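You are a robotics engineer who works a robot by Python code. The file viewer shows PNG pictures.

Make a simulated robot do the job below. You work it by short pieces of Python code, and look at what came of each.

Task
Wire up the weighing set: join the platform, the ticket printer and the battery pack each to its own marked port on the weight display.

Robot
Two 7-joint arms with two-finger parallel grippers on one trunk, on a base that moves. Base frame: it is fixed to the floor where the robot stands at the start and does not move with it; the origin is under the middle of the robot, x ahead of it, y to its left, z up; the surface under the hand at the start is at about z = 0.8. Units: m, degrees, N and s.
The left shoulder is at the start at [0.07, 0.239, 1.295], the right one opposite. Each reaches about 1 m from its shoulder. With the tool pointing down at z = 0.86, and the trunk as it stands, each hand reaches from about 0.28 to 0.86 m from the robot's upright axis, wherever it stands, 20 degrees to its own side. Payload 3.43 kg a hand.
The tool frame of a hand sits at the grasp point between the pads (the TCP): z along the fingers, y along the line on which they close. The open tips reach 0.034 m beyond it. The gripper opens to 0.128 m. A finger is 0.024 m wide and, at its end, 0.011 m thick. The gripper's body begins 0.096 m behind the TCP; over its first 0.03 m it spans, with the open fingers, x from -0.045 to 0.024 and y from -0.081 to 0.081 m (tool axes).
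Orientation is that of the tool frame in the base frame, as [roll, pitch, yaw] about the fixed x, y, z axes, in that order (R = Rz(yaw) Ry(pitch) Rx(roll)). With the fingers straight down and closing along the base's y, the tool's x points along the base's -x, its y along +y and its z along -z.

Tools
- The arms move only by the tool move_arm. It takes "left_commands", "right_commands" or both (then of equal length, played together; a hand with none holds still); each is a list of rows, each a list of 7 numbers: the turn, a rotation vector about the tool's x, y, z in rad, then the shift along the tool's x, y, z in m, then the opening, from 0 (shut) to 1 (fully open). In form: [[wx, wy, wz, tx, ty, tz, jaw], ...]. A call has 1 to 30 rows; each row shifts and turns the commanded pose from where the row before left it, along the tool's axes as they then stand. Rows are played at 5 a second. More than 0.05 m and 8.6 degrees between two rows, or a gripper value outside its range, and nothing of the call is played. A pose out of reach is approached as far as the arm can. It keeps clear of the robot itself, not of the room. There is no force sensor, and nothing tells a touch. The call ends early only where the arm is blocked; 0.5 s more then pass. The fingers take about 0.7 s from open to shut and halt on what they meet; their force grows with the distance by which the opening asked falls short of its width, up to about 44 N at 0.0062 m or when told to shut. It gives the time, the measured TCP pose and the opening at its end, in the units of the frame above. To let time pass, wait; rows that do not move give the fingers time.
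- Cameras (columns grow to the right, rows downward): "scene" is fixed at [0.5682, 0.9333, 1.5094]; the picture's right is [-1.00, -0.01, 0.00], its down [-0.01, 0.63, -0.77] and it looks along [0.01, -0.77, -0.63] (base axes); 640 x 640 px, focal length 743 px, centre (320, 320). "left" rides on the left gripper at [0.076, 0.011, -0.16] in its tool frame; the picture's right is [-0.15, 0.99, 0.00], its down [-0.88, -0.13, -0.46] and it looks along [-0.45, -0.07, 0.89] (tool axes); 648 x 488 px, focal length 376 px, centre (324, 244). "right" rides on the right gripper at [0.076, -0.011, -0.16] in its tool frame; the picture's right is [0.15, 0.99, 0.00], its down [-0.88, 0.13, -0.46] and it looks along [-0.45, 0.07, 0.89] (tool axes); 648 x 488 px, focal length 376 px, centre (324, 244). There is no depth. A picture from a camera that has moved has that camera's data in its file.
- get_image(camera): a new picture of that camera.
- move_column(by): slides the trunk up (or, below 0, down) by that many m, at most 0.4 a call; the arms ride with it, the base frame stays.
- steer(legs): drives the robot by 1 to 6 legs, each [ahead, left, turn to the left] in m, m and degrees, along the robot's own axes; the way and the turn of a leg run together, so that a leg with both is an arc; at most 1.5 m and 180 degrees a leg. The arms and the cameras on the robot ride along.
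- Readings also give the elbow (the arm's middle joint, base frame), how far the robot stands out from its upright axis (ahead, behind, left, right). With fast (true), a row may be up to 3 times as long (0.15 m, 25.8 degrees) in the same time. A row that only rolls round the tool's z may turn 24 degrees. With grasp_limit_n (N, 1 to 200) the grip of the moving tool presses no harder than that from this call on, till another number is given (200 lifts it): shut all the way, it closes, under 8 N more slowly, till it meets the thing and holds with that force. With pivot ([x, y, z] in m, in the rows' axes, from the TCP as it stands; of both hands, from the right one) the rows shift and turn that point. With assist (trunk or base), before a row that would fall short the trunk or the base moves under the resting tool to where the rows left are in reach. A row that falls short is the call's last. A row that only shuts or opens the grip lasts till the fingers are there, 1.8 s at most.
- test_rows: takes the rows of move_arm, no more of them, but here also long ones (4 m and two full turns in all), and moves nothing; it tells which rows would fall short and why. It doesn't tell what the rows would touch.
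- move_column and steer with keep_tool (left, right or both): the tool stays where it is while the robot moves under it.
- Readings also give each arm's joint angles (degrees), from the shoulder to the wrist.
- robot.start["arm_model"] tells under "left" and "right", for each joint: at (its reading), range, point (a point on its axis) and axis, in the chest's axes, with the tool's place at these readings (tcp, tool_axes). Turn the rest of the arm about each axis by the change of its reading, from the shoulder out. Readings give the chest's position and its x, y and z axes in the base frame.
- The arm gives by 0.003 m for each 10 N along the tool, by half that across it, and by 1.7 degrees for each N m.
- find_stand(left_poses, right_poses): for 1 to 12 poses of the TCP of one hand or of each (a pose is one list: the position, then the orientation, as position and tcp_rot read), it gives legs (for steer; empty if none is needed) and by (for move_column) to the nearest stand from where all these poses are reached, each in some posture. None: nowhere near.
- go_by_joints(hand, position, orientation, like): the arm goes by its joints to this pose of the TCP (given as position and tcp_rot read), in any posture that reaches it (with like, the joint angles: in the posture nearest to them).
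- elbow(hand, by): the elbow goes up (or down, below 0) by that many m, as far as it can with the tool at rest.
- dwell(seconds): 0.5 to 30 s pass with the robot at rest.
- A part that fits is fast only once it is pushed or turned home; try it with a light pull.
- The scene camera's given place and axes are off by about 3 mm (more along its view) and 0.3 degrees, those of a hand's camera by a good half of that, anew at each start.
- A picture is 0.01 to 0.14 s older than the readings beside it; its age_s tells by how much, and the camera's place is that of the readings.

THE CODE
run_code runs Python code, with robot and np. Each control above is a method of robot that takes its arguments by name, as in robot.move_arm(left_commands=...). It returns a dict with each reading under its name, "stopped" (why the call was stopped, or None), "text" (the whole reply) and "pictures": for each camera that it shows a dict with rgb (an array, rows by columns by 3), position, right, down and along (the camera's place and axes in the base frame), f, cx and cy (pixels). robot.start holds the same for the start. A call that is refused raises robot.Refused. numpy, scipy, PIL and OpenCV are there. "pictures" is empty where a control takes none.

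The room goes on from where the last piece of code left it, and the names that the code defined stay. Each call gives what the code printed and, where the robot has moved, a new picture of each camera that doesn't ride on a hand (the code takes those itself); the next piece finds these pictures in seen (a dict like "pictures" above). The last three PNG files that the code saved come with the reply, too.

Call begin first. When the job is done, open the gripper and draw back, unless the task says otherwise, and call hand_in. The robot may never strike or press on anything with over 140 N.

Request:
begin()

```text
The code runs in /workdir/runs/start0.
clock: 0.0
left_position: [0.3826, 0.4651, 1.1606]
left_tcp_rot: [180.0, 0.0, -179.9]
left_opening: 0.1281
left_joint angles: [2.4, 103.5, 6.8, 129.6, 106.1, -88.3, 40.0]
left_elbow: [0.0981, 0.6559, 1.4]
right_position: [0.6953, -0.0438, 1.2073]
right_tcp_rot: [-180.0, -0.1, 180.0]
right_opening: 0.128
right_joint angles: [102.1, 13.5, -86.9, 69.6, -81.0, 99.4, -122.7]
right_elbow: [0.4846, -0.3076, 1.3845]
trunk travel left (down, up): [-0.775, 0.165]
robot x, y, heading: [-0.0029, 0.0016, 0.0]
stands out: [0.749, 0.299, 0.74, 0.38]
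chest position: [0.0042, 0.0019, 1.2947]
chest axes: [[1.0, 0.0, -0.0036], [0.0, 1.0, -0.0017], [0.0036, 0.0017, 1.0]]
at 0 s; pictures: scene
```

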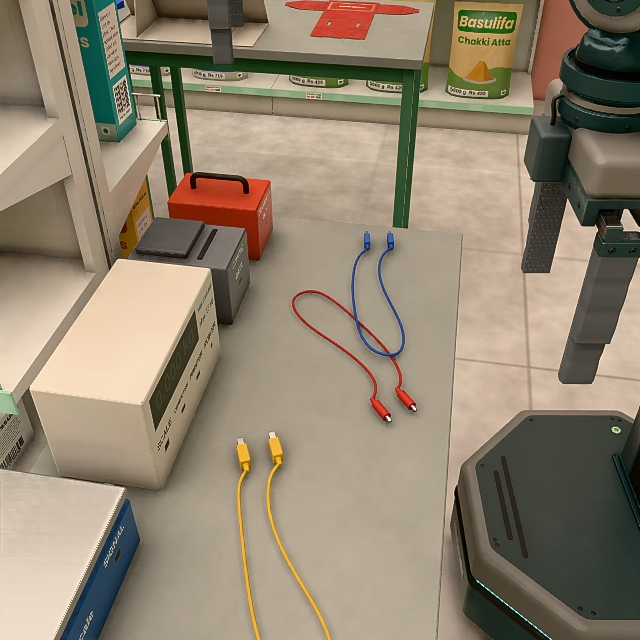

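```python
from PIL import Image
import json
def save(p,name,scale=1):
    im=Image.fromarray(p['rgb'])
    if scale!=1: im=im.resize((int(im.width*scale),int(im.height*scale)),Image.LANCZOS)
    im.save(name)
print({k:v for k,v in robot.start.items() if k not in('pictures',)})
for c in ['left','right']:
    r=robot.get_image(camera=c)
    p=r['pictures'][c]
    print(c,{k:v for k,v in p.items() if k!='rgb'})
    save(p,c+'.png',1.5)
save(robot.start['pictures']['scene'],'scene.png',2)
```

```text
{'stopped': None, 'text': 'clock: 0.0\nleft_position: [0.3826, 0.4651, 1.1606]\nleft_tcp_rot: [180.0, 0.0, -179.9]\nleft_opening: 0.1281\nleft_joint angles: [2.4, 103.5, 6.8, 129.6, 106.1, -88.3, 40.0]\nleft_elbow: [0.0981, 0.6559, 1.4]\nright_position: [0.6953, -0.0438, 1.2073]\nright_tcp_rot: [-180.0, -0.1, 180.0]\nright_opening: 0.128\nright_joint angles: [102.1, 13.5, -86.9, 69.6, -81.0, 99.4, -122.7]\nright_elbow: [0.4846, -0.3076, 1.3845]\ntrunk travel left (down, up): [-0.775, 0.165]\nrobot x, y, heading: [-0.0029, 0.0016, 0.0]\nstands out: [0.749, 0.299, 0.74, 0.38]\nchest position: [0.0042, 0.0019, 1.2947]\nchest axes: [[1.0, 0.0, -0.0036], [0.0, 1.0, -0.0017], [0.0036, 0.0017, 1.0]]', 'clock': 0.0, 'left_position': [0.3826, 0.4651, 1.1606], 'left_tcp_rot': [180.0, 0.0, -179.9], 'left_opening': 0.1281, 'left_joint angles': [2.4, 103.5, 6.8, 129.6, 106.1, -88.3, 40.0], 'left_elbow': [0.0981, 0.6559, 1.4], 'right_position': [0.6953, -0.0438, 1.2073], 'right_tcp_rot': [-180.0, -0.1, 180.0], 'right_opening': 0.128, 'right_joint angles': [102.1, 13.5, -86.9, 69.6, -81.0, 99.4, -122.7], 'right_elbow': [0.4846, -0.3076, 1.3845], 'trunk travel left (down, up)': [-0.775, 0.165], 'robot x, y, heading': [-0.0029, 0.0016, 0.0], 'stands out': [0.749, 0.299, 0.74, 0.38], 'chest position':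 [0.0042, 0.0019, 1.2947], 'chest axes': [[1.0, 0.0, -0.0036], [0.0, 1.0, -0.0017], [0.0036, 0.0017, 1.0]], 'arm_model': {'left': {'at': [2.35, 103.51, 6.79, 129.6, 106.07, -88.26, 39.96], 'range': [[-66.0, 170.0], [-23.0, 147.0], [-147.0, 147.0], [2.0, 144.0], [-164.0, 164.0], [-115.0, 115.0], [-172.0, 172.0]], 'point': [[0.0654, 0.161, 0.0009], [0.0654, 0.2372, 0.001], [0.064, 0.3621, 0.0312], [0.0931, 0.6526, 0.1069], [0.196, 0.6075, 0.1132], [0.3716, 0.4607, 0.107], [0.3719, 0.4609, 0.052]], 'axis': [[0.0, -1.0, -0.0017], [0.999, -0.0001, 0.0446], [0.0104, -0.9719, -0.2351], [0.1612, 0.2337, -0.9589], [-0.767, 0.641, 0.0273], [-0.6414, -0.7672, -0.0061], [-0.0063, -0.0027, 1.0]], 'slides': [False, False, False, False, False, False, False], 'tcp': [0.3731, 0.4614, -0.129], 'tool_axes': [[-1.0, -0.001, -0.0063], [-0.0011, 1.0, 0.0027], [0.0063, 0.0027, -1.0]]}, 'right': {'at': [102.09, 13.46, -86.89, 69.63, -81.03, 99.41, -122.73], 'range': [[-66.0, 170.0], [-23.0, 147.0], [-147.0, 147.0], [2.0, 144.0], [-164.0, 164.0], [-115.0, 115.0], [-172.0, 172.0]], 'point': [[0.0654, -0.1655, 0.0003], [0.0654, -0.2417, 0.0002], [0.1875, -0.2716, 0.0267], [0.4795, -0.3098, 0.0921], [0.5635, -0.2387, 0.1155], [0.6854, -0.0489, 0.1543], [0.6858, -0.0488, 0.0993]], 'axis': [[0.0, -1.0, -0.0017], [0.213, 0.0017, -0.9771], [0.9502, -0.2331, 0.2067], [-0.225, -0.0544, 0.9728], [0.5327, 0.8291, 0.1695], [-0.8409, 0.5411, -0.004], [0.0066, 0.0029, -1.0]], 'slides': [False, False, False, False, False, False, False], 'tcp': [0.687, -0.0482, -0.0817], 'tool_axes': [[-1.0, 0.0006, -0.0066], [0.0006, 1.0, 0.0029], [0.0066, 0.0029, -1.0]]}}}
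left {'position': array([0.3056, 0.4772, 1.3203]), 'right': array([ 0.145 ,  0.9895, -0.0014]), 'down': array([ 0.8816, -0.1285,  0.4541]), 'along': array([ 0.449 , -0.0671, -0.8909]), 'f': 375.8, 'cx': 324.0, 'cy': 244.0, 'age_s': 0.026}
right {'position': array([ 0.6196, -0.0543,  1.367 ]), 'right': array([-1.460e-01,  9.893e-01, -1.000e-04]), 'down': array([0.8806, 0.13  , 0.4557]), 'along': array([ 0.4508,  0.0665, -0.8901]), 'f': 375.8, 'cx': 324.0, 'cy': 244.0, 'age_s': 0.039}
at 0 s; pictures: left.png, right.png, scene.png
```

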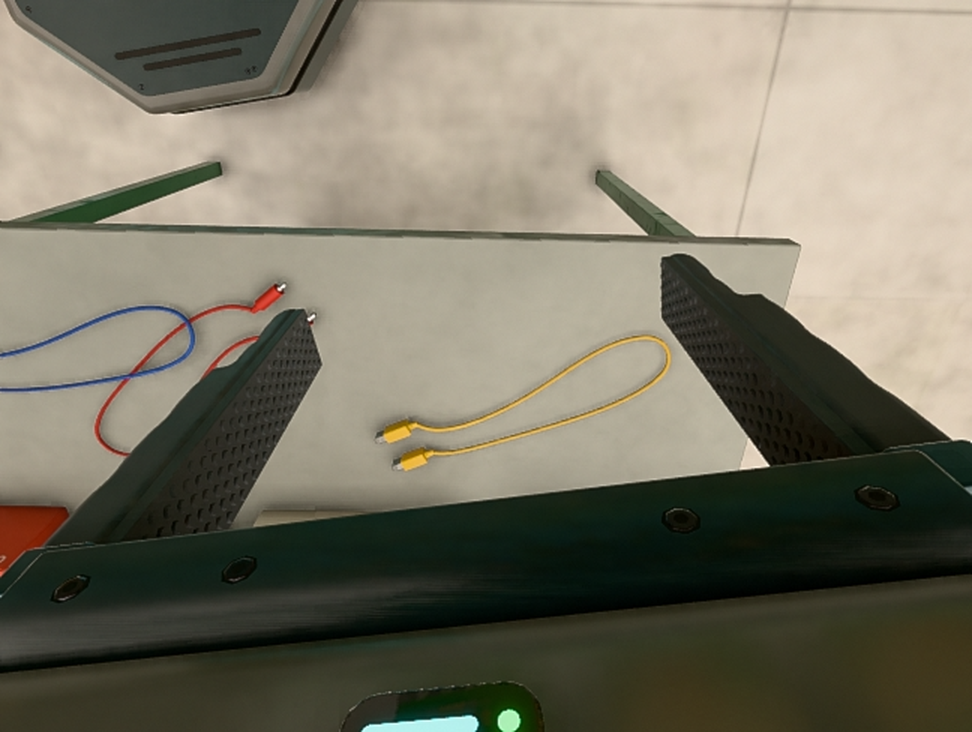

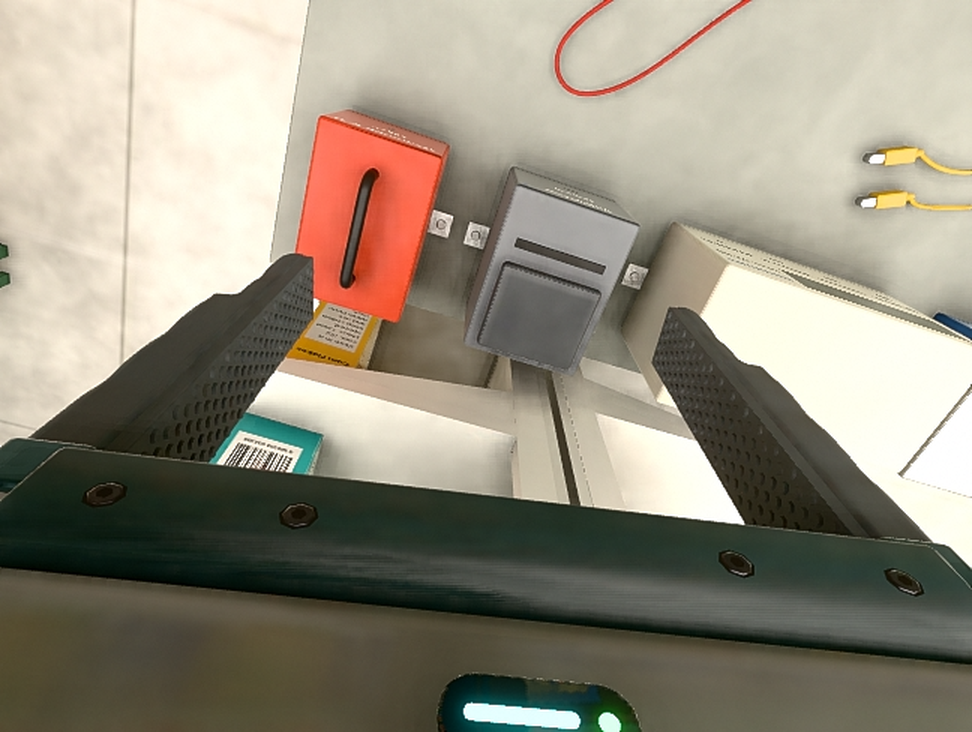

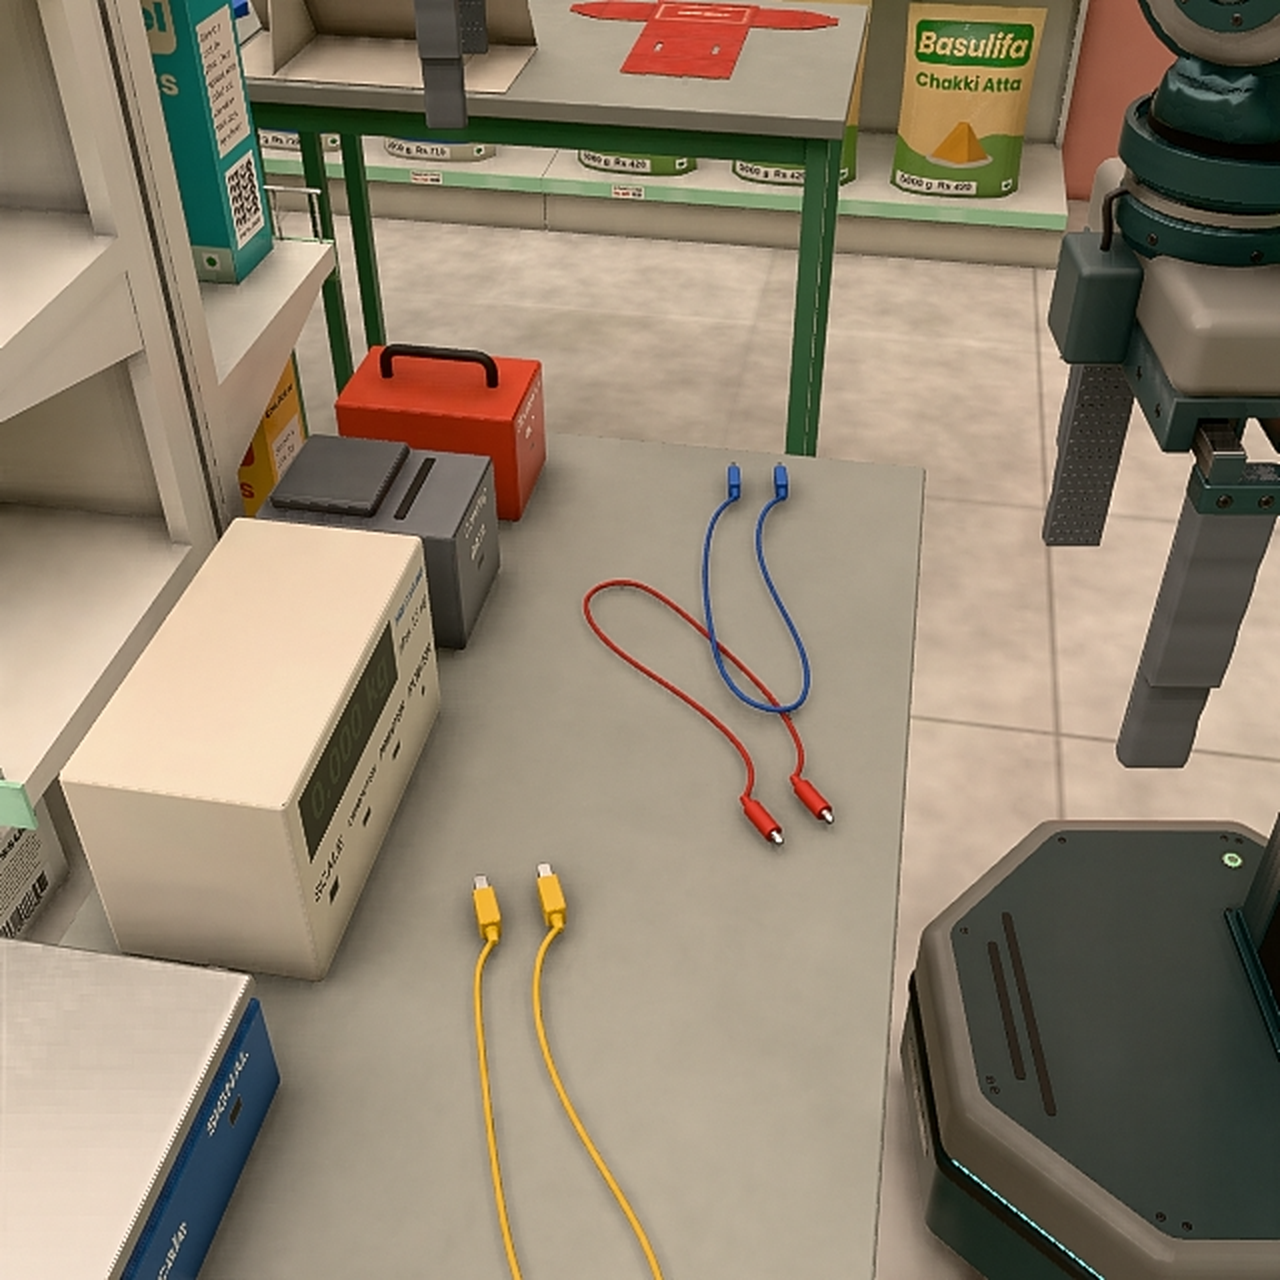

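```python
from scipy.spatial.transform import Rotation as Ro
np.set_printoptions(precision=4,suppress=True,linewidth=150)
def ray(p,u,v):
    d=np.array(p['along'])+np.array(p['right'])*(u-p['cx'])/p['f']+np.array(p['down'])*(v-p['cy'])/p['f']
    return np.array(p['position']),d/np.linalg.norm(d)
def onz(p,u,v,z):
    o,d=ray(p,u,v); return o+d*(z-o[2])/d[2]
def onplane(p,u,v,p0,n):
    o,d=ray(p,u,v); n=np.array(n); return o+d*np.dot(np.array(p0)-o,n)/np.dot(d,n)
def proj(p,X):
    d=np.array(X)-np.array(p['position']); M=np.array([p['right'],p['down'],p['along']]).T; c=np.linalg.solve(M,d)
    return np.array([p['cx']+p['f']*c[0]/c[2],p['cy']+p['f']*c[1]/c[2]])
def tri(obs):
    A=np.zeros((3,3));b=np.zeros(3)
    for p,u,v in obs:
        o,d=ray(p,u,v);M=np.eye(3)-np.outer(d,d);A+=M;b+=M@o
    X=np.linalg.solve(A,b)
    return X,[np.round(proj(p,X)-[u,v],1) for p,u,v in obs]
S=robot.start['pictures']['scene']
L0=robot.get_image(camera='left')['pictures']['left'];R0=robot.get_image(camera='right')['pictures']['right']
for n,(u,v) in dict(y1=(243,452),y2=(276,447),r1=(380,409),r2=(406,399),b1=(367,242),b2=(390,242),dispL=(161,489),dispR=(220,355),prL=(231,323),prR=(249,282),batL=(259,260),batR=(273,230),tabR=(462,235),tabL=(438,640)).items():
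    print(n,onz(S,u,v,0.8))
print(tri([(S,243,452),(L0,414/1.5,459/1.5),(R0,893/1.5,200/1.5)]))
print(tri([(S,276,447),(L0,398/1.5,431/1.5),(R0,900/1.5,156/1.5)]))
```

```text
y1 [0.669  0.3274 0.8   ]
y2 [0.6286 0.319  0.8   ]
r1 [0.4957 0.2527 0.8   ]
r2 [0.4601 0.2341 0.8   ]
b1 [ 0.4971 -0.1432  0.8   ]
b2 [ 0.4574 -0.1436  0.8   ]
dispL [0.7605 0.3847 0.8   ]
dispR [0.7176 0.1492 0.8   ]
prL [0.7092 0.0777 0.8   ]
prR [ 0.6909 -0.0256  0.8   ]
batL [ 0.6793 -0.0873  0.8   ]
batR [ 0.6613 -0.18    0.8   ]
tabR [ 0.3302 -0.1669  0.8   ]
tabL [0.4551 0.5658 0.8   ]
(array([0.665 , 0.3437, 0.8164]), [array([1.2, 1.4]), array([-0.1,  1.8]), array([-0.4, -0.8])])
(array([0.6267, 0.3334, 0.8144]), [array([0.5, 1.2]), array([-0.4,  1.3]), array([ 0. , -0.8])])
at 0 s; pictures: none, as the robot has not moved
```

```python
ST={'r':robot.start}
JAW={'left':1.0,'right':1.0}
def upd(r):
    if 'left_position' in r: ST['r']=r
    return r
def pose(h,r=None):
    r=r or ST['r']
    return np.array(r[h+'_position']),Ro.from_euler('xyz',r[h+'_tcp_rot'],degrees=True).as_matrix()
def Rz(a): return Ro.from_euler('z',a,degrees=True).as_matrix()
def Ry(a): return Ro.from_euler('y',a,degrees=True).as_matrix()
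def Rx(a): return Ro.from_euler('x',a,degrees=True).as_matrix()
RD=np.diag([-1.,1,-1])
def ori(yaw,tilt,roll=0):
    # yaw: heading of tool -x (plug direction); tilt>0: fingers point ahead
    return Rz(yaw)@Rx(roll)@Ry(-tilt)@RD
def mkrows(p0,R0,p1,R1,jaw,ds=0.035,da=7.0,n=None):
    rv=Ro.from_matrix(R0.T@R1).as_rotvec()
    if n is None: n=max(1,int(np.ceil(np.linalg.norm(p1-p0)/ds-1e-6)),int(np.ceil(np.degrees(np.linalg.norm(rv))/da-1e-6)))
    rows=[];R=R0.copy();dR=Ro.from_rotvec(rv/n).as_matrix()
    for i in range(n):
        t=R.T@((p1-p0)/n); rows.append([*map(float,rv/n),*map(float,t),float(jaw)]); R=R@dR
    return rows
def show(h):
    r=ST['r'];print(h,r[h+'_position'],r[h+'_tcp_rot'],'open',r[h+'_opening'],'j',r[h+'_joint angles'],'elb',r[h+'_elbow'],'t',r['clock'])
def play(h,rows,**kw):
    r=None
    for i in range(0,len(rows),30):
        r=upd(robot.move_arm(**{h+'_commands':rows[i:i+30]},**kw))
        if r['stopped']: print('STOPPED',r['stopped']);break
    return r
def path(h,wps,jaw=None,ds=0.035,da=7.0):
    if jaw is None: jaw=JAW[h]
    p,R=pose(h);rows=[]
    for p1,R1 in wps:
        p1=p if p1 is None else np.array(p1,float);R1=R if R1 is None else R1
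        rows+=mkrows(p,R,p1,R1,jaw,ds,da);p,R=p1,R1
    return rows,p,R
def test(h,wps):
    rows,_,_=path(h,wps,ds=1,da=90)
    r=robot.test_rows(**{h+'_commands':rows});print(r['text']);return r
def go(h,p1=None,R1=None,jaw=None,ds=0.035,da=7.0,wps=None,quiet=False,**kw):
    if jaw is not None: JAW[h]=jaw
    rows,p,R=path(h,wps or [(p1,R1)],JAW[h],ds,da)
    r=play(h,rows,**kw)
    pm,Rm=pose(h)
    if not quiet:
        show(h);print('  err mm',np.round((pm-p)*1000,1),'deg',np.round(np.degrees(Ro.from_matrix(Rm@R.T).as_rotvec()),2))
    return r
def pic(c,name=None,scale=1.5,rot=True):
    r=robot.get_image(camera=c);p=r['pictures'][c];upd(r)
    if c!='scene': p['tcp']=pose(c)
    if name:
        im=Image.fromarray(p['rgb']);im=im.resize((int(im.width*scale),int(im.height*scale)),Image.LANCZOS)
        if rot and c!='scene': im=im.rotate(180)
        im.save(name+'.png')
    return p
print(ori(-10,30))
test('left',[([0.52,0.42,1.0],ori(-10,35))])
test('right',[([0.50,-0.05,1.2],ori(0,0)),([0.50,-0.03,1.0],ori(-10,35))])
print(robot.get_image(camera='left').keys())
```

```text
[[-0.8529  0.1736  0.4924]
 [ 0.1504  0.9848 -0.0868]
 [-0.5     0.     -0.866 ]]
every row is in reach
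every row is in reach
dict_keys(['stopped', 'text', 'taken', 'pictures'])
at 0 s; pictures: scene
```

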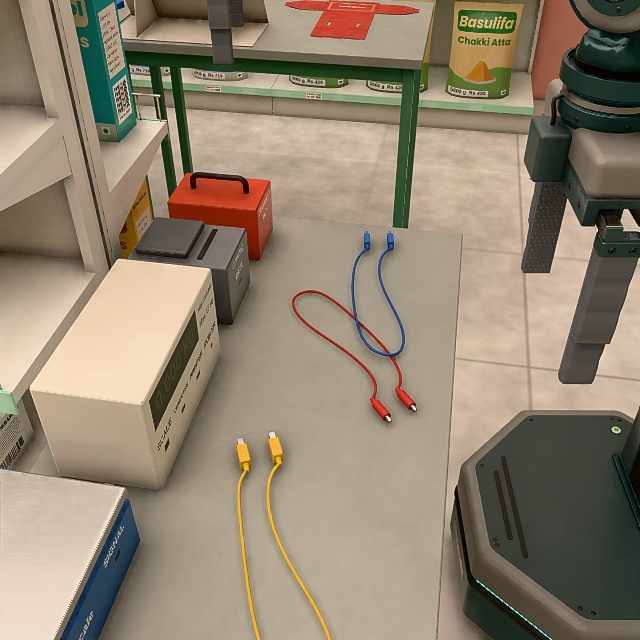

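```python
go('left',[0.55,0.42,0.98],ori(-10,30))
go('right',wps=[([0.52,-0.05,1.2],ori(0,0)),([0.52,-0.03,0.98],ori(-10,30))])
L1=pic('left','left',2);R1=pic('right','right',2)
```

```text
left [0.548, 0.4189, 0.9816] [-179.8, 30.0, 170.1] open 0.1281 j [-52.7, 111.1, 23.9, 124.5, 51.3, -38.1, 62.0] elb [0.2202, 0.6325, 1.3726] t 3.0
  err mm [-2.  -1.1  1.6] deg [-0.17  0.03 -0.  ]
right [0.5195, -0.0292, 0.9807] [179.5, 30.0, 169.7] open 0.128 j [88.0, 16.2, -106.5, 126.1, -127.4, 93.6, -56.2] elb [0.4912, -0.3294, 1.2655] t 6.9
  err mm [-0.5  0.8  0.7] deg [ 0.43 -0.08 -0.05]
at 7 s; pictures: scene, left.png, right.png
```

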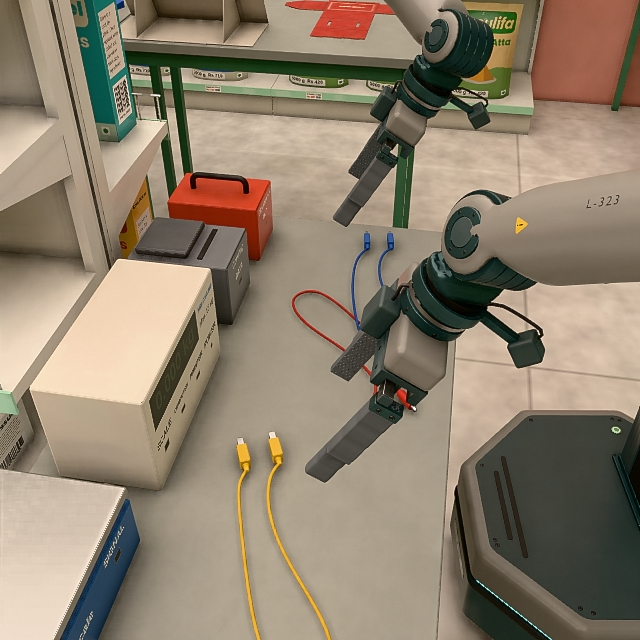

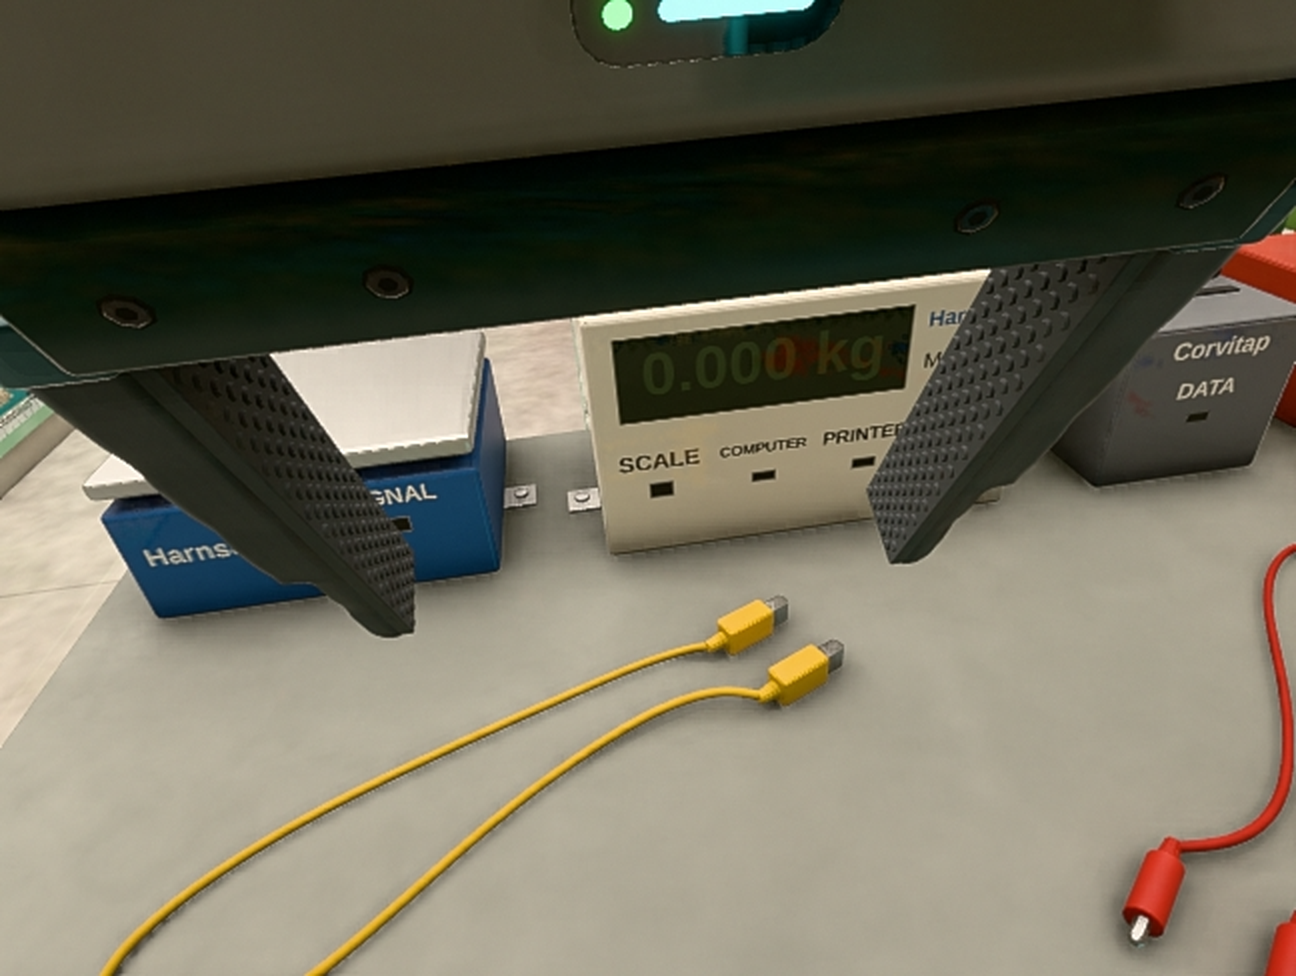

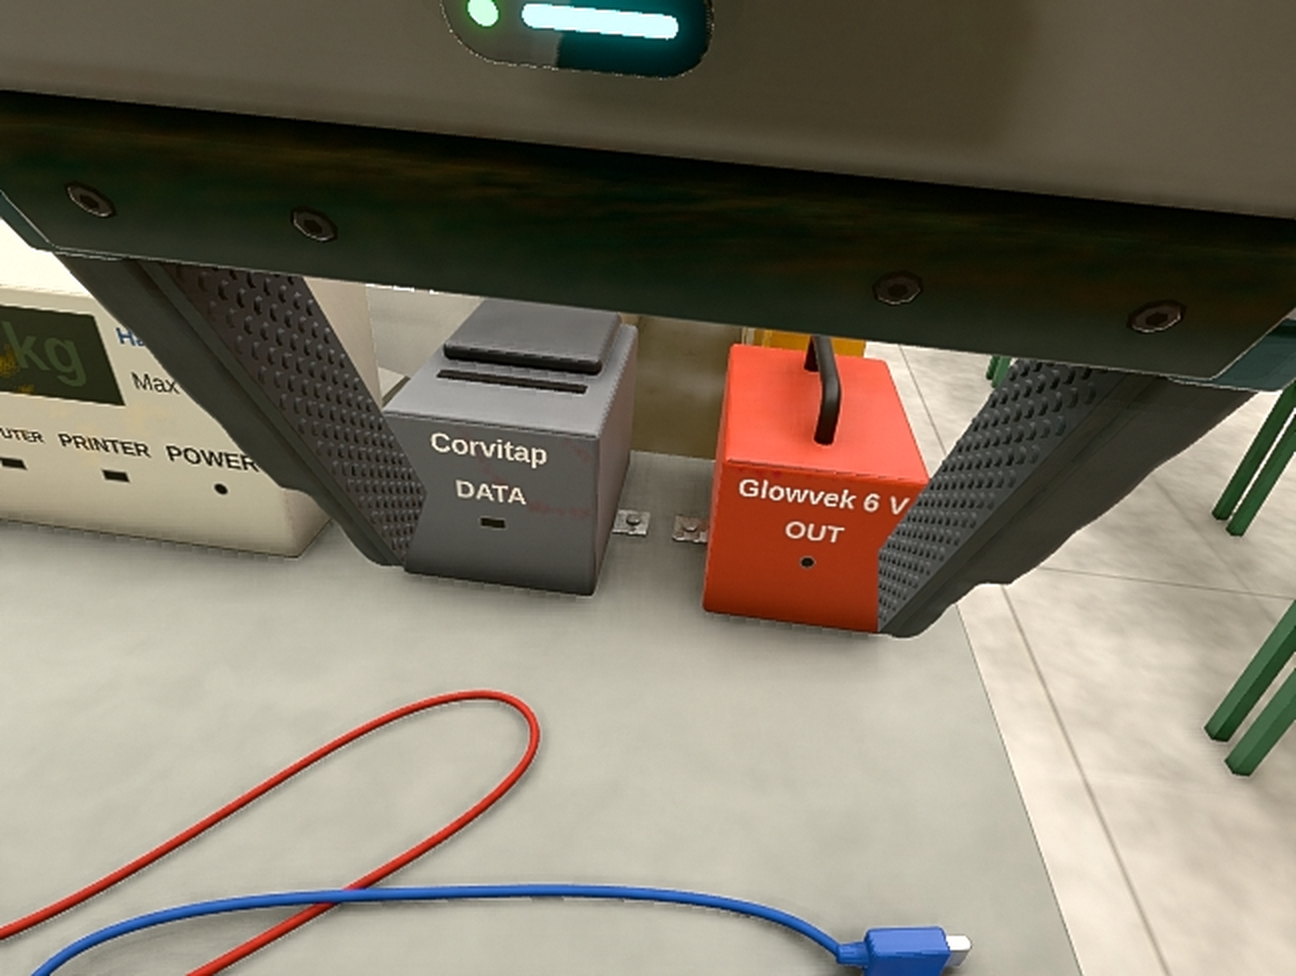

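```python
def uv(p,U,V,s=2): return (p,648-U/s,488-V/s)
print('printer',tri([uv(L1,862,461),uv(R1,116,476),(S,397/2,747/2)]))
print('computer',tri([uv(L1,763,475),uv(R1,13,463),(S,367/2,815/2)]))
print('data',tri([uv(L1,1198,417),uv(R1,492,523)]))
print('scale',tri([uv(L1,662,489),(S,334/2,890/2)]))
print('power',tri([uv(R1,221,489),(S,423/2,690/2)]))
print('signal',tri([uv(L1,399,524),(S,236/2,1109/2)]))
print('dispL',tri([uv(L1,610,553),(S,322/2,979/2)]))
print('prL',tri([uv(L1,1097,487),uv(R1,405,572),(S,462/2,648/2)]))
print('prR',tri([uv(L1,1253,467),uv(R1,595,596)]))
print('batL',tri([uv(R1,703,610),(S,518/2,520/2)]))
print('dispTopL',tri([uv(L1,580,320),(S,285/2,808/2)]))
```

```text
printer (array([0.7318, 0.2386, 0.8465]), [array([-1.5, -0.1]), array([0.4, 1.1]), array([-0.4,  1.2])])
computer (array([0.7421, 0.2976, 0.8459]), [array([-0.9, -0.2]), array([0.4, 0.7]), array([-0.3,  0.7])])
data (array([0.6966, 0.0334, 0.8459]), [array([-0.1, -0.3]), array([-0. ,  0.4])])
scale (array([0.752 , 0.3573, 0.8463]), [array([-0.,  0.]), array([0. , 0.1])])
power (array([0.7216, 0.1797, 0.8456]), [array([-0.1,  0.2]), array([0.1, 0.1])])
signal (array([0.7768, 0.5038, 0.8469]), [array([-0.2,  0.4]), array([0.2, 0.4])])
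dispL (array([0.7585, 0.3904, 0.8055]), [array([-0.3,  0.4]), array([0.2, 0.5])])
prL (array([0.7075, 0.0844, 0.8028]), [array([0.3, 0.2]), array([-0.5,  0.6]), array([0.6, 0.4])])
prR (array([ 0.6899, -0.0215,  0.8014]), [array([0.1, 0.4]), array([ 0. , -0.5])])
batL (array([ 0.6783, -0.0805,  0.8042]), [array([-0.2,  0.5]), array([0.2, 0.3])])
dispTopL (array([0.7582, 0.3917, 0.951 ]), [array([ 0.4, -0.6]), array([-0.1, -0.7])])
at 7 s; pictures: none, as the robot has not moved
```

```python
YAW=-9.7
A=Rz(YAW)@np.array([1.,0,0]);B=Rz(YAW)@np.array([0,1.,0]);Z=np.array([0,0,1.])
P=dict(signal=np.array([0.7768,0.5038,0.846]),scale=np.array([0.752,0.3573,0.846]),computer=np.array([0.7421,0.2976,0.846]),printer=np.array([0.7318,0.2386,0.846]),power=np.array([0.7216,0.1797,0.846]),data=np.array([0.6966,0.0334,0.846]))
P['out']=onplane(R1,648-807/2,488-562/2,P['power'],A);print(P['out'])
VL=[L1];VR=[R1]
for (pp,R) in [(P['signal']-0.07*A+0.035*Z,ori(YAW,30)),(P['scale']-0.07*A+0.035*Z,ori(YAW,30)),((P['scale']+P['signal'])/2-0.12*A+0.04*Z,ori(YAW-25,40))]:
    go('left',pp,R)
    VL.append(pic('left','l%d'%len(VL),2))
```

```text
[ 0.669  -0.1281  0.8458]
left [0.678, 0.4989, 0.9009] [179.9, 30.1, 170.3] open 0.1281 j [-65.8, 135.1, 10.0, 90.5, 65.6, -2.9, 60.8] elb [0.3621, 0.5366, 1.3866] t 8.8
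  err mm [-29.8 -16.7  19.9] deg [ 0.07 -0.11  0.05]
left [0.6776, 0.4557, 0.8951] [179.8, 29.8, 170.1] open 0.1281 j [-65.9, 144.7, 3.3, 94.2, -32.7, -7.2, 168.3] elb [0.401, 0.486, 1.4012] t 12.0
  err mm [-5.4 86.6 14.1] deg [ 0.2   0.17 -0.1 ]
left [0.6734, 0.4556, 0.8943] [-179.7, 30.9, 167.3] open 0.1281 j [-66.0, 142.6, 4.4, 94.4, -42.2, -7.3, 173.2] elb [0.3964, 0.4973, 1.3995] t 12.9
  err mm [27.3  4.8  8.3] deg [ 3.45  8.48 21.78]
at 13 s; pictures: scene, l1.png, l2.png, l3.png
```

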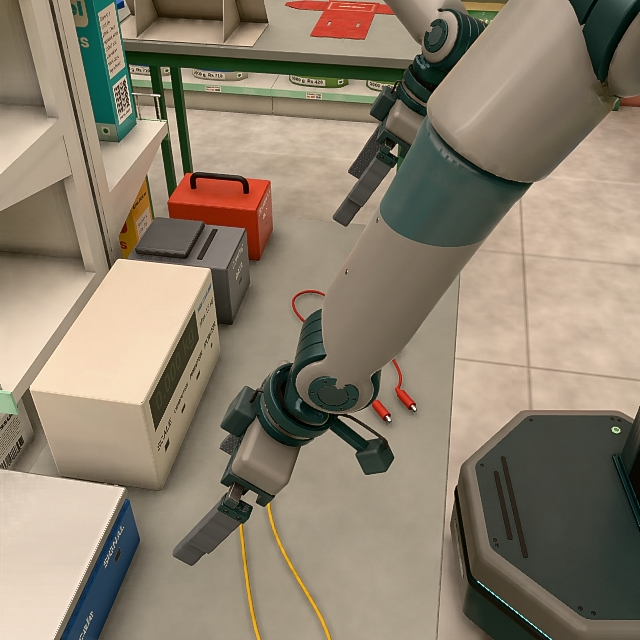

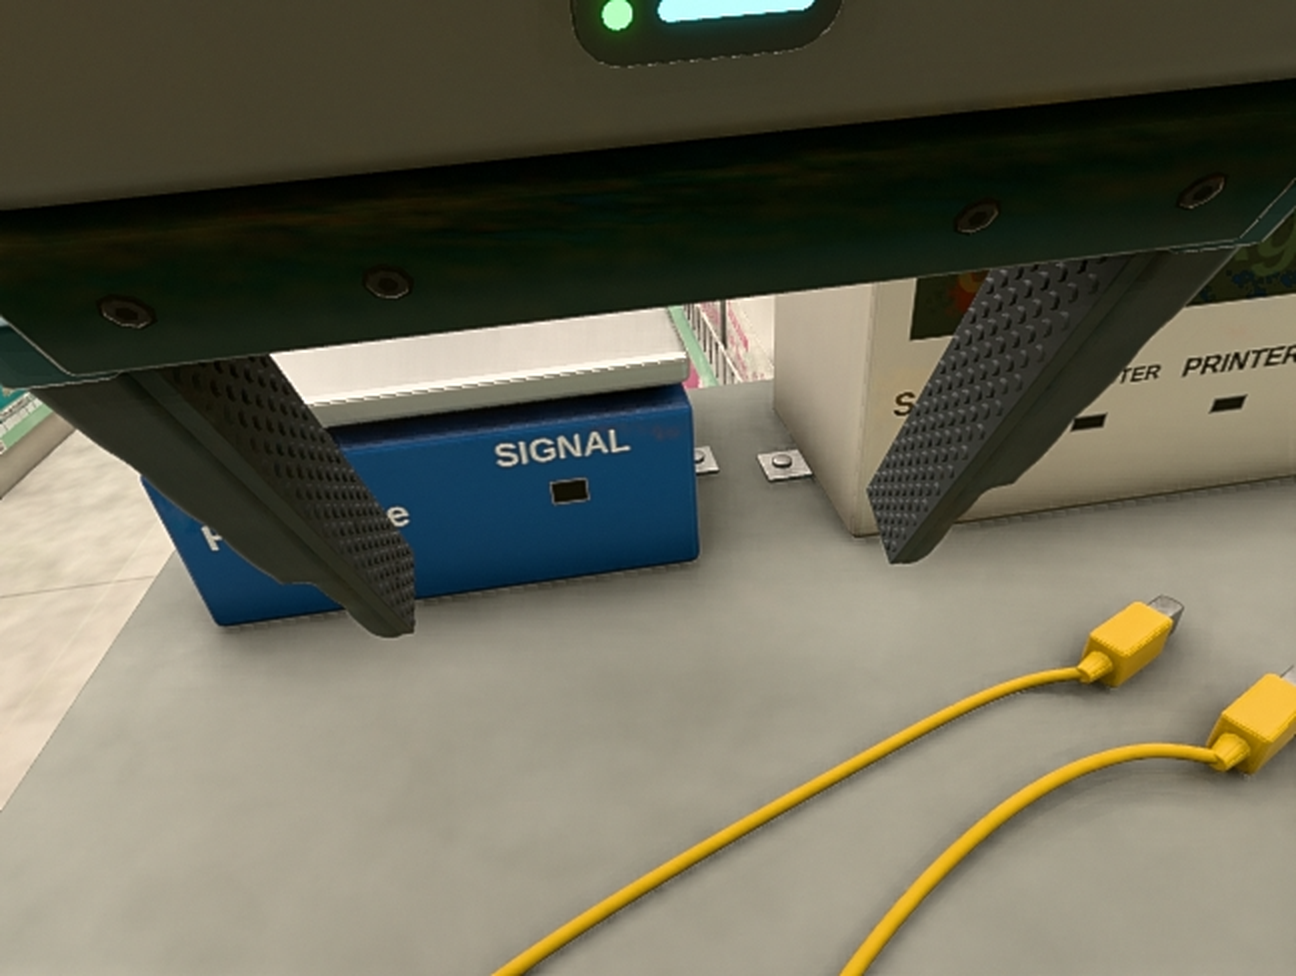

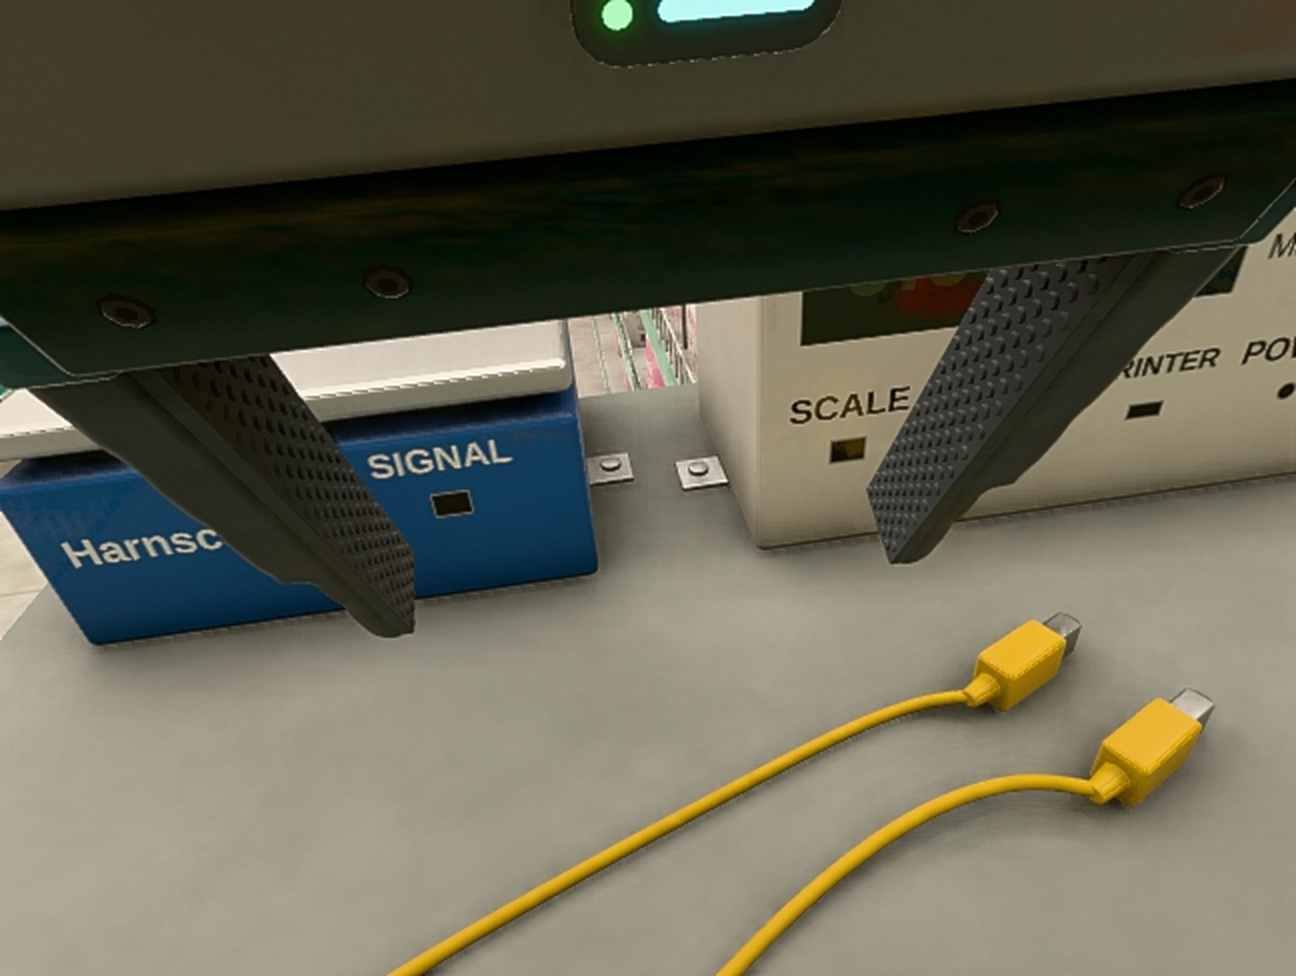

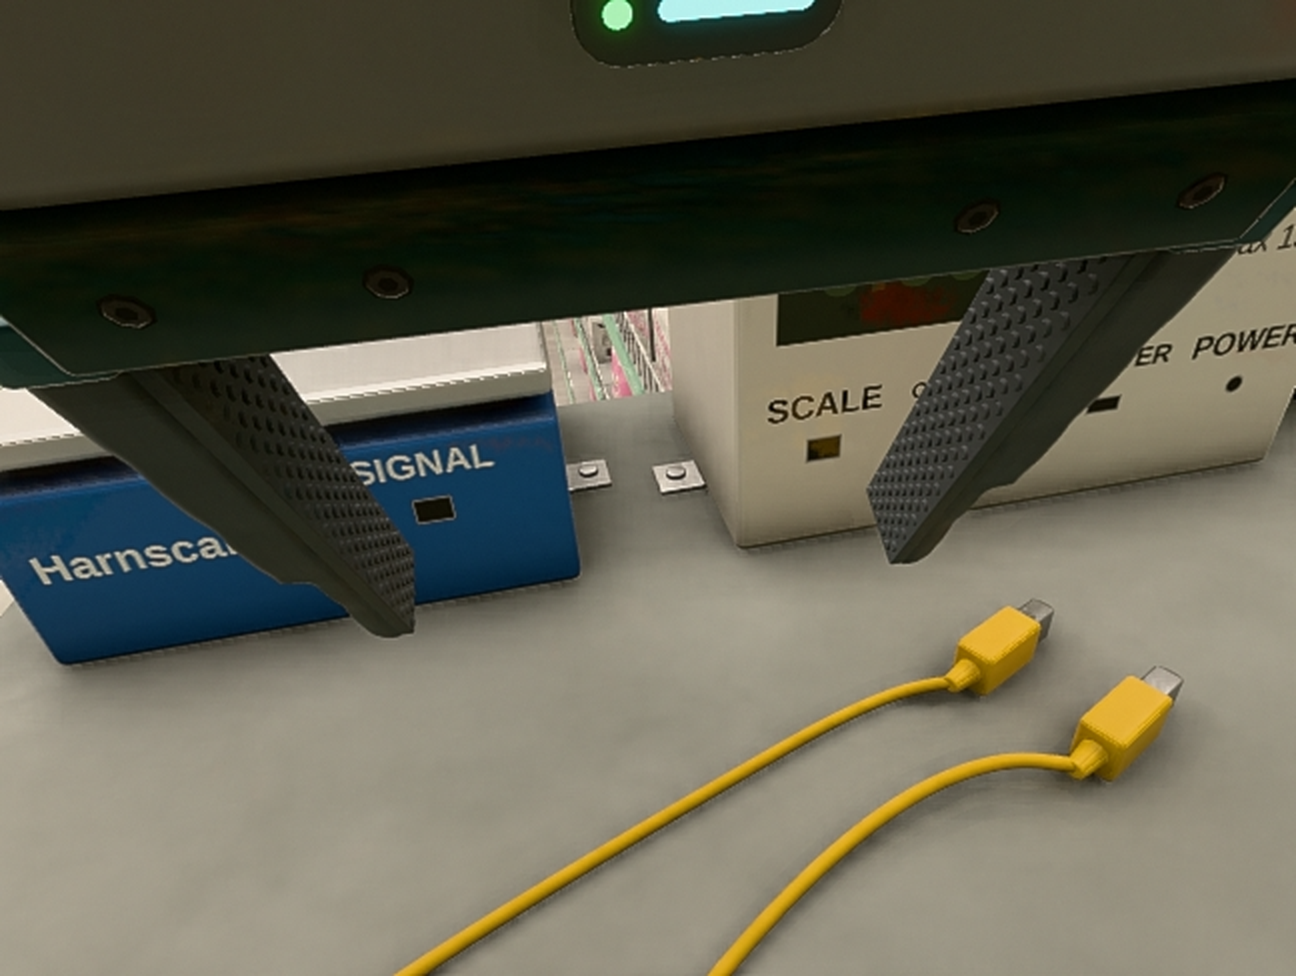

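```python
print(ST['r']['text'])
AM=robot.start['arm_model']
def fk(h,q,r=None,full=False):
    r=r or ST['r'];m=AM[h]
    T=np.eye(4);pts=[]
    for i in range(7):
        ax=np.array(m['axis'][i]);ax/=np.linalg.norm(ax);pt=np.array(m['point'][i])
        pts.append(T[:3,:3]@pt+T[:3,3])
        Ri=Ro.from_rotvec(ax*np.radians(q[i]-m['at'][i])).as_matrix()
        Ti=np.eye(4);Ti[:3,:3]=Ri;Ti[:3,3]=pt-Ri@pt;T=T@Ti
    p=T[:3,:3]@np.array(m['tcp'])+T[:3,3];R=T[:3,:3]@np.array(m['tool_axes']).T
    C=np.array(r['chest axes']).T;c=np.array(r['chest position'])
    if full: return C@p+c,C@R,[C@x+c for x in pts]
    return C@p+c,C@R
for h in ['left','right']:
    p,R=fk(h,ST['r'][h+'_joint angles']);print(p,pose(h)[0],np.degrees(Ro.from_matrix(R@pose(h)[1].T).as_rotvec()))
from scipy.optimize import least_squares
def ik(h,p,R,q0,w=0.0005):
    rg=np.array(AM[h]['range']);q0=np.clip(np.array(q0,float),rg[:,0]+1,rg[:,1]-1)
    def f(q):
        pp,RR=fk(h,q);return np.r_[(pp-p)*10,Ro.from_matrix(RR@R.T).as_rotvec()*2,w*np.radians(q-q0)]
    s=least_squares(f,q0,bounds=(rg[:,0],rg[:,1]),max_nfev=60,x_scale=50)
    return s.x,np.linalg.norm(s.fun[:6])
def margin(h,q):
    rg=np.array(AM[h]['range']);return min((q-rg[:,0]).min(),(rg[:,1]-q).min())
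def sols(h,p,R,n=25):
    rng=np.random.default_rng(0);rg=np.array(AM[h]['range']);out=[]
    for i in range(n):
        q,e=ik(h,np.array(p),R,rng.uniform(rg[:,0],rg[:,1])*0.7)
        if e<2e-3: out.append((margin(h,q),q,fk(h,q,full=True)[2][3]))
    out.sort(key=lambda x:-x[0])
    for m,q,e in out[:10]: print(round(m),np.round(q),np.round(e,2))
sols('left',P['scale']-0.05*A+0.02*Z,ori(YAW,20),40)
```

```text
clock: 12.9
left_position: [0.6734, 0.4556, 0.8943]
left_tcp_rot: [-179.7, 30.9, 167.3]
left_opening: 0.1281
left_joint angles: [-66.0, 142.6, 4.4, 94.4, -42.2, -7.3, 173.2]
left_elbow: [0.3964, 0.4973, 1.3995]
left hand out of reach, approached as far as the arm can: row 1 (row 1: joint 1, 7 at its end (1 is at the shoulder); short by 0.004 m and 3.0 degrees)
right_position: [0.5204, -0.031, 0.9803]
right_tcp_rot: [179.5, 29.8, 169.7]
right_opening: 0.128
right_joint angles: [88.0, 16.2, -106.5, 126.1, -127.5, 93.7, -56.2]
right_elbow: [0.4902, -0.3314, 1.2651]
left joints allow a turn about the tool's z of: [360.0, -10.0]
trunk travel left (down, up): [-0.77, 0.17]
robot x, y, heading: [-0.0029, 0.0016, 0.0]
stands out: [0.717, 0.299, 0.576, 0.405]
chest position: [0.006, 0.0009, 1.2907]
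chest axes: [[1.0, 0.0, -0.0044], [0.0, 1.0, -0.0013], [0.0044, 0.0013, 1.0]]
[0.672  0.4522 0.8987] [0.6734 0.4556 0.8943] [ 0.0685 -0.2241 -0.0265]
[ 0.518  -0.0333  0.9832] [ 0.5204 -0.031   0.9803] [-0.0284 -0.4037 -0.1086]
57 [ 69.  51. -89.  87.  67. -57.  32.] [0.35 0.55 1.19]
57 [ 68.  51. -87.  87.  66. -58.  32.] [0.35 0.55 1.18]
50 [ 57.  49. -70.  87.  61. -65.  27.] [0.33 0.54 1.14]
47 [ 54.  48. -64.  87.  59. -68.  26.] [0.33 0.54 1.12]
44 [ 51.  47. -59.  87.  57. -71.  24.] [0.32 0.53 1.11]
43 [ 49.  46. -55.  87.  55. -72.  23.] [0.32 0.53 1.1 ]
41 [ 47.  46. -52.  87.  54. -74.  22.] [0.32 0.53 1.09]
41 [ 47.  46. -52.  87.  54. -74.  22.] [0.32 0.53 1.09]
38 [ 44.  43. -45.  87.  51. -77.  19.] [0.31 0.52 1.07]
37 [ 43.  43. -44.  87.  50. -78.  19.] [0.31 0.51 1.07]
at 13 s; pictures: none, as the robot has not moved
```

```python
def play(h,rows,**kw):
    r=None
    for i in range(0,len(rows),30):
        r=upd(robot.move_arm(**{h+'_commands':rows[i:i+30]},**kw))
        ex=[l for l in r['text'].split('\n') if not any(l.startswith(k) for k in ('clock','left_','right_','trunk travel','robot x','stands out','chest ','at '))]
        if ex: print('NOTE',ex)
        if r['stopped'] or any('out of reach' in l for l in ex): print('STOPPED',r['stopped']);break
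    return r
p,R=pose('left')
go('left',[0.56,0.50,1.12],R)
tp=np.array([0.56,0.45,1.15]);tR=ori(YAW,20)
q,e=ik('left',tp,tR,[80,45,-95,100,75,-55,35]);print(q,e)
def eul(R): return [float(x) for x in Ro.from_matrix(R).as_euler('xyz',degrees=True)]
print(ST['r']['text'])
```

```text
NOTE ["left joints allow a turn about the tool's z of: [360.0, -90.0]"]
left [0.5601, 0.4984, 1.1191] [-179.6, 30.9, 167.4] open 0.1281 j [-21.2, 140.1, -18.8, 116.1, -16.9, 7.5, 143.2] elb [0.2138, 0.5266, 1.5784] t 15.1
  err mm [ 0.1 -1.6 -0.9] deg [-0.08  0.02  0.05]
[ 97.4264  76.1043 -85.519  114.6877  86.789  -82.3799  29.3276] 7.078401691324682e-08
clock: 15.1
left_position: [0.5601, 0.4984, 1.1191]
left_tcp_rot: [-179.6, 30.9, 167.4]
left_opening: 0.1281
left_joint angles: [-21.2, 140.1, -18.8, 116.1, -16.9, 7.5, 143.2]
left_elbow: [0.2138, 0.5266, 1.5784]
right_position: [0.5206, -0.0307, 0.9802]
right_tcp_rot: [179.5, 29.8, 169.7]
right_opening: 0.128
right_joint angles: [88.0, 16.2, -106.4, 126.0, -127.3, 93.6, -56.4]
right_elbow: [0.4875, -0.3298, 1.2638]
left joints allow a turn about the tool's z of: [360.0, -90.0]
trunk travel left (down, up): [-0.77, 0.17]
robot x, y, heading: [-0.0029, 0.0016, 0.0]
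stands out: [0.604, 0.299, 0.608, 0.404]
chest position: [0.005, 0.0025, 1.2902]
chest axes: [[1.0, 0.0, -0.0037], [0.0, 1.0, -0.0016], [0.0037, 0.0016, 1.0]]
at 15 s; pictures: scene
```

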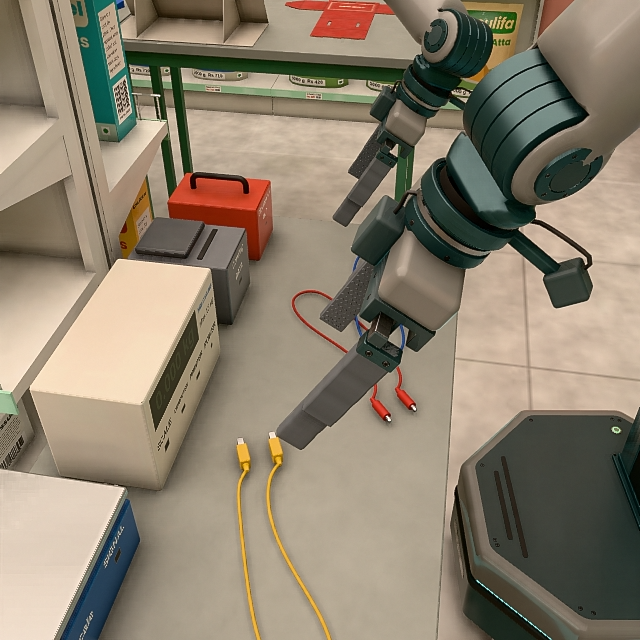

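```python
q0=np.array(ST['r']['left_joint angles'])
tp=np.array([0.56,0.42,1.08]);tR=ori(YAW,20)
q,e=ik('left',tp,tR,[70,50,-75,100,70,-65,30]);print(q,e)
for s in np.linspace(0,1,9):
    p,R,pts=fk('left',q0+(q-q0)*s,full=True);print(np.round(p,2),np.round(pts[3],2),np.round(pts[5],2))
print('shelf',tri([(S,18/2,790/2),(L1,648-30/2,488-440/2)]))
```

```text
[ 80.8359  74.2548 -77.1699 118.5977  78.3704 -78.1963  35.0694] 1.4950037650056149e-06
[0.56 0.5  1.12] [0.22 0.52 1.58] [0.44 0.52 1.33]
[0.57 0.57 1.18] [0.14 0.57 1.56] [0.39 0.57 1.33]
[0.56 0.63 1.2 ] [0.08 0.61 1.51] [0.36 0.6  1.32]
[0.54 0.67 1.18] [0.05 0.64 1.46] [0.34 0.61 1.3 ]
[0.53 0.68 1.15] [0.04 0.66 1.39] [0.35 0.6  1.27]
[0.54 0.65 1.1 ] [0.06 0.67 1.33] [0.37 0.58 1.25]
[0.56 0.59 1.07] [0.1  0.67 1.29] [0.41 0.54 1.25]
[0.57 0.5  1.06] [0.15 0.66 1.27] [0.45 0.49 1.27]
[0.56 0.42 1.08] [0.22 0.64 1.27] [0.48 0.43 1.3 ]
shelf (array([0.7616, 0.5718, 1.031 ]), [array([ 69.2, 102. ]), array([-36.5, 118.9])])
at 15 s; pictures: none, as the robot has not moved
```

```python
r=upd(robot.go_by_joints(hand='left',position=list(map(float,tp)),orientation=eul(tR),like=list(map(float,q))));print(r['text'])
def play(h,rows,**kw):
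    r=None
    for i in range(0,len(rows),30):
        r=upd(robot.move_arm(**{h+'_commands':rows[i:i+30]},**kw))
        ex=[l for l in r['text'].split('\n') if not any(l.startswith(k) for k in ('clock','left_','right_','trunk travel','robot x','stands out','chest ','at ')) and 'joints allow' not in l]
        if ex: print('NOTE',ex)
        if r['stopped'] or any('out of reach' in l for l in ex): print('STOPPED',r['stopped']);break
    return r
test('left',[(P['signal']-0.07*A+0.035*Z,ori(YAW,30)),(P['scale']-0.07*A+0.035*Z,ori(YAW,30)),((P['scale']+P['signal'])/2-0.12*A+0.04*Z,ori(YAW-25,40))])
```

```text
clock: 20.6
left_position: [0.561, 0.4197, 1.0813]
left_tcp_rot: [179.9, 19.9, 170.5]
left_opening: 0.1281
left_joint angles: [80.3, 74.4, -75.8, 119.4, 78.4, -79.1, 35.6]
left_elbow: [0.2154, 0.6454, 1.2725]
right_position: [0.5201, -0.0308, 0.9808]
right_tcp_rot: [179.6, 30.1, 169.7]
right_opening: 0.128
right_joint angles: [88.2, 16.3, -106.3, 126.2, -127.2, 93.7, -56.3]
right_elbow: [0.492, -0.3268, 1.2665]
trunk travel left (down, up): [-0.77, 0.17]
robot x, y, heading: [-0.0029, 0.0016, 0.0]
stands out: [0.594, 0.299, 0.723, 0.405]
chest position: [0.0043, 0.0023, 1.2888]
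chest axes: [[1.0, 0.0, -0.0035], [0.0, 1.0, -0.0017], [0.0035, 0.0017, 1.0]]
every row is in reach
at 21 s; pictures: scene
```

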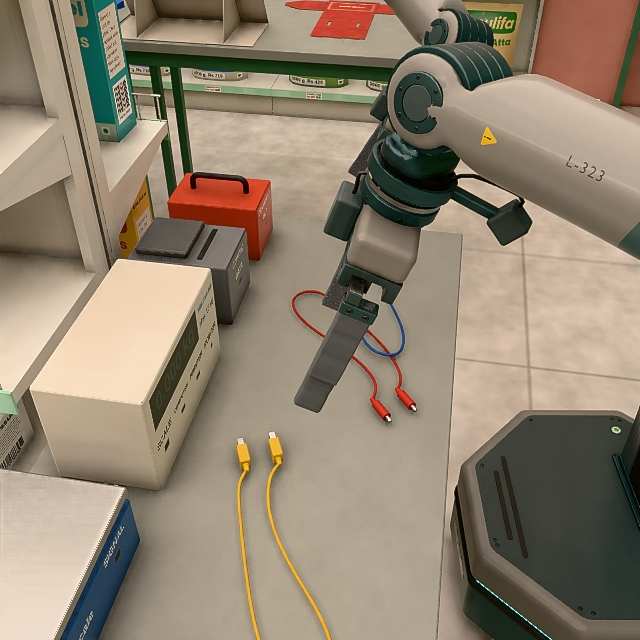

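```python
for (pp,R) in [(P['signal']-0.06*A+0.03*Z,ori(YAW,25)),(P['scale']-0.06*A+0.03*Z,ori(YAW,25)),(P['printer']-0.09*A+0.04*Z+0.02*B,ori(YAW-25,40))]:
    go('left',pp,R)
    robot.dwell(seconds=0.5); upd(robot.dwell(seconds=0.5))
    VL.append(pic('left','l%d'%len(VL),2))
```

```text
left [0.7184, 0.5141, 0.8749] [-179.7, 24.8, 170.0] open 0.1281 j [64.3, 59.0, -80.1, 75.1, 77.2, -49.8, 7.7] elb [0.2954, 0.5902, 1.1848] t 22.9
  err mm [ 0.7  0.2 -1.1] deg [-0.23  0.24 -0.43]
left [0.6914, 0.3663, 0.8757] [-179.9, 25.1, 170.5] open 0.1281 j [63.9, 54.3, -82.3, 93.9, 58.6, -56.4, 36.9] elb [0.3204, 0.5691, 1.1737] t 25.7
  err mm [-1.5 -1.1 -0.3] deg [-0.11 -0.08  0.16]
left [0.6462, 0.2743, 0.8857] [-179.9, 39.7, 145.1] open 0.1281 j [58.2, 58.2, -83.0, 106.4, 51.9, -37.8, 24.4] elb [0.289, 0.5892, 1.1643] t 28.4
  err mm [-0.3  0.8 -0.3] deg [ 0.11  0.29 -0.26]
at 29 s; pictures: scene, l4.png, l5.png, l6.png
```

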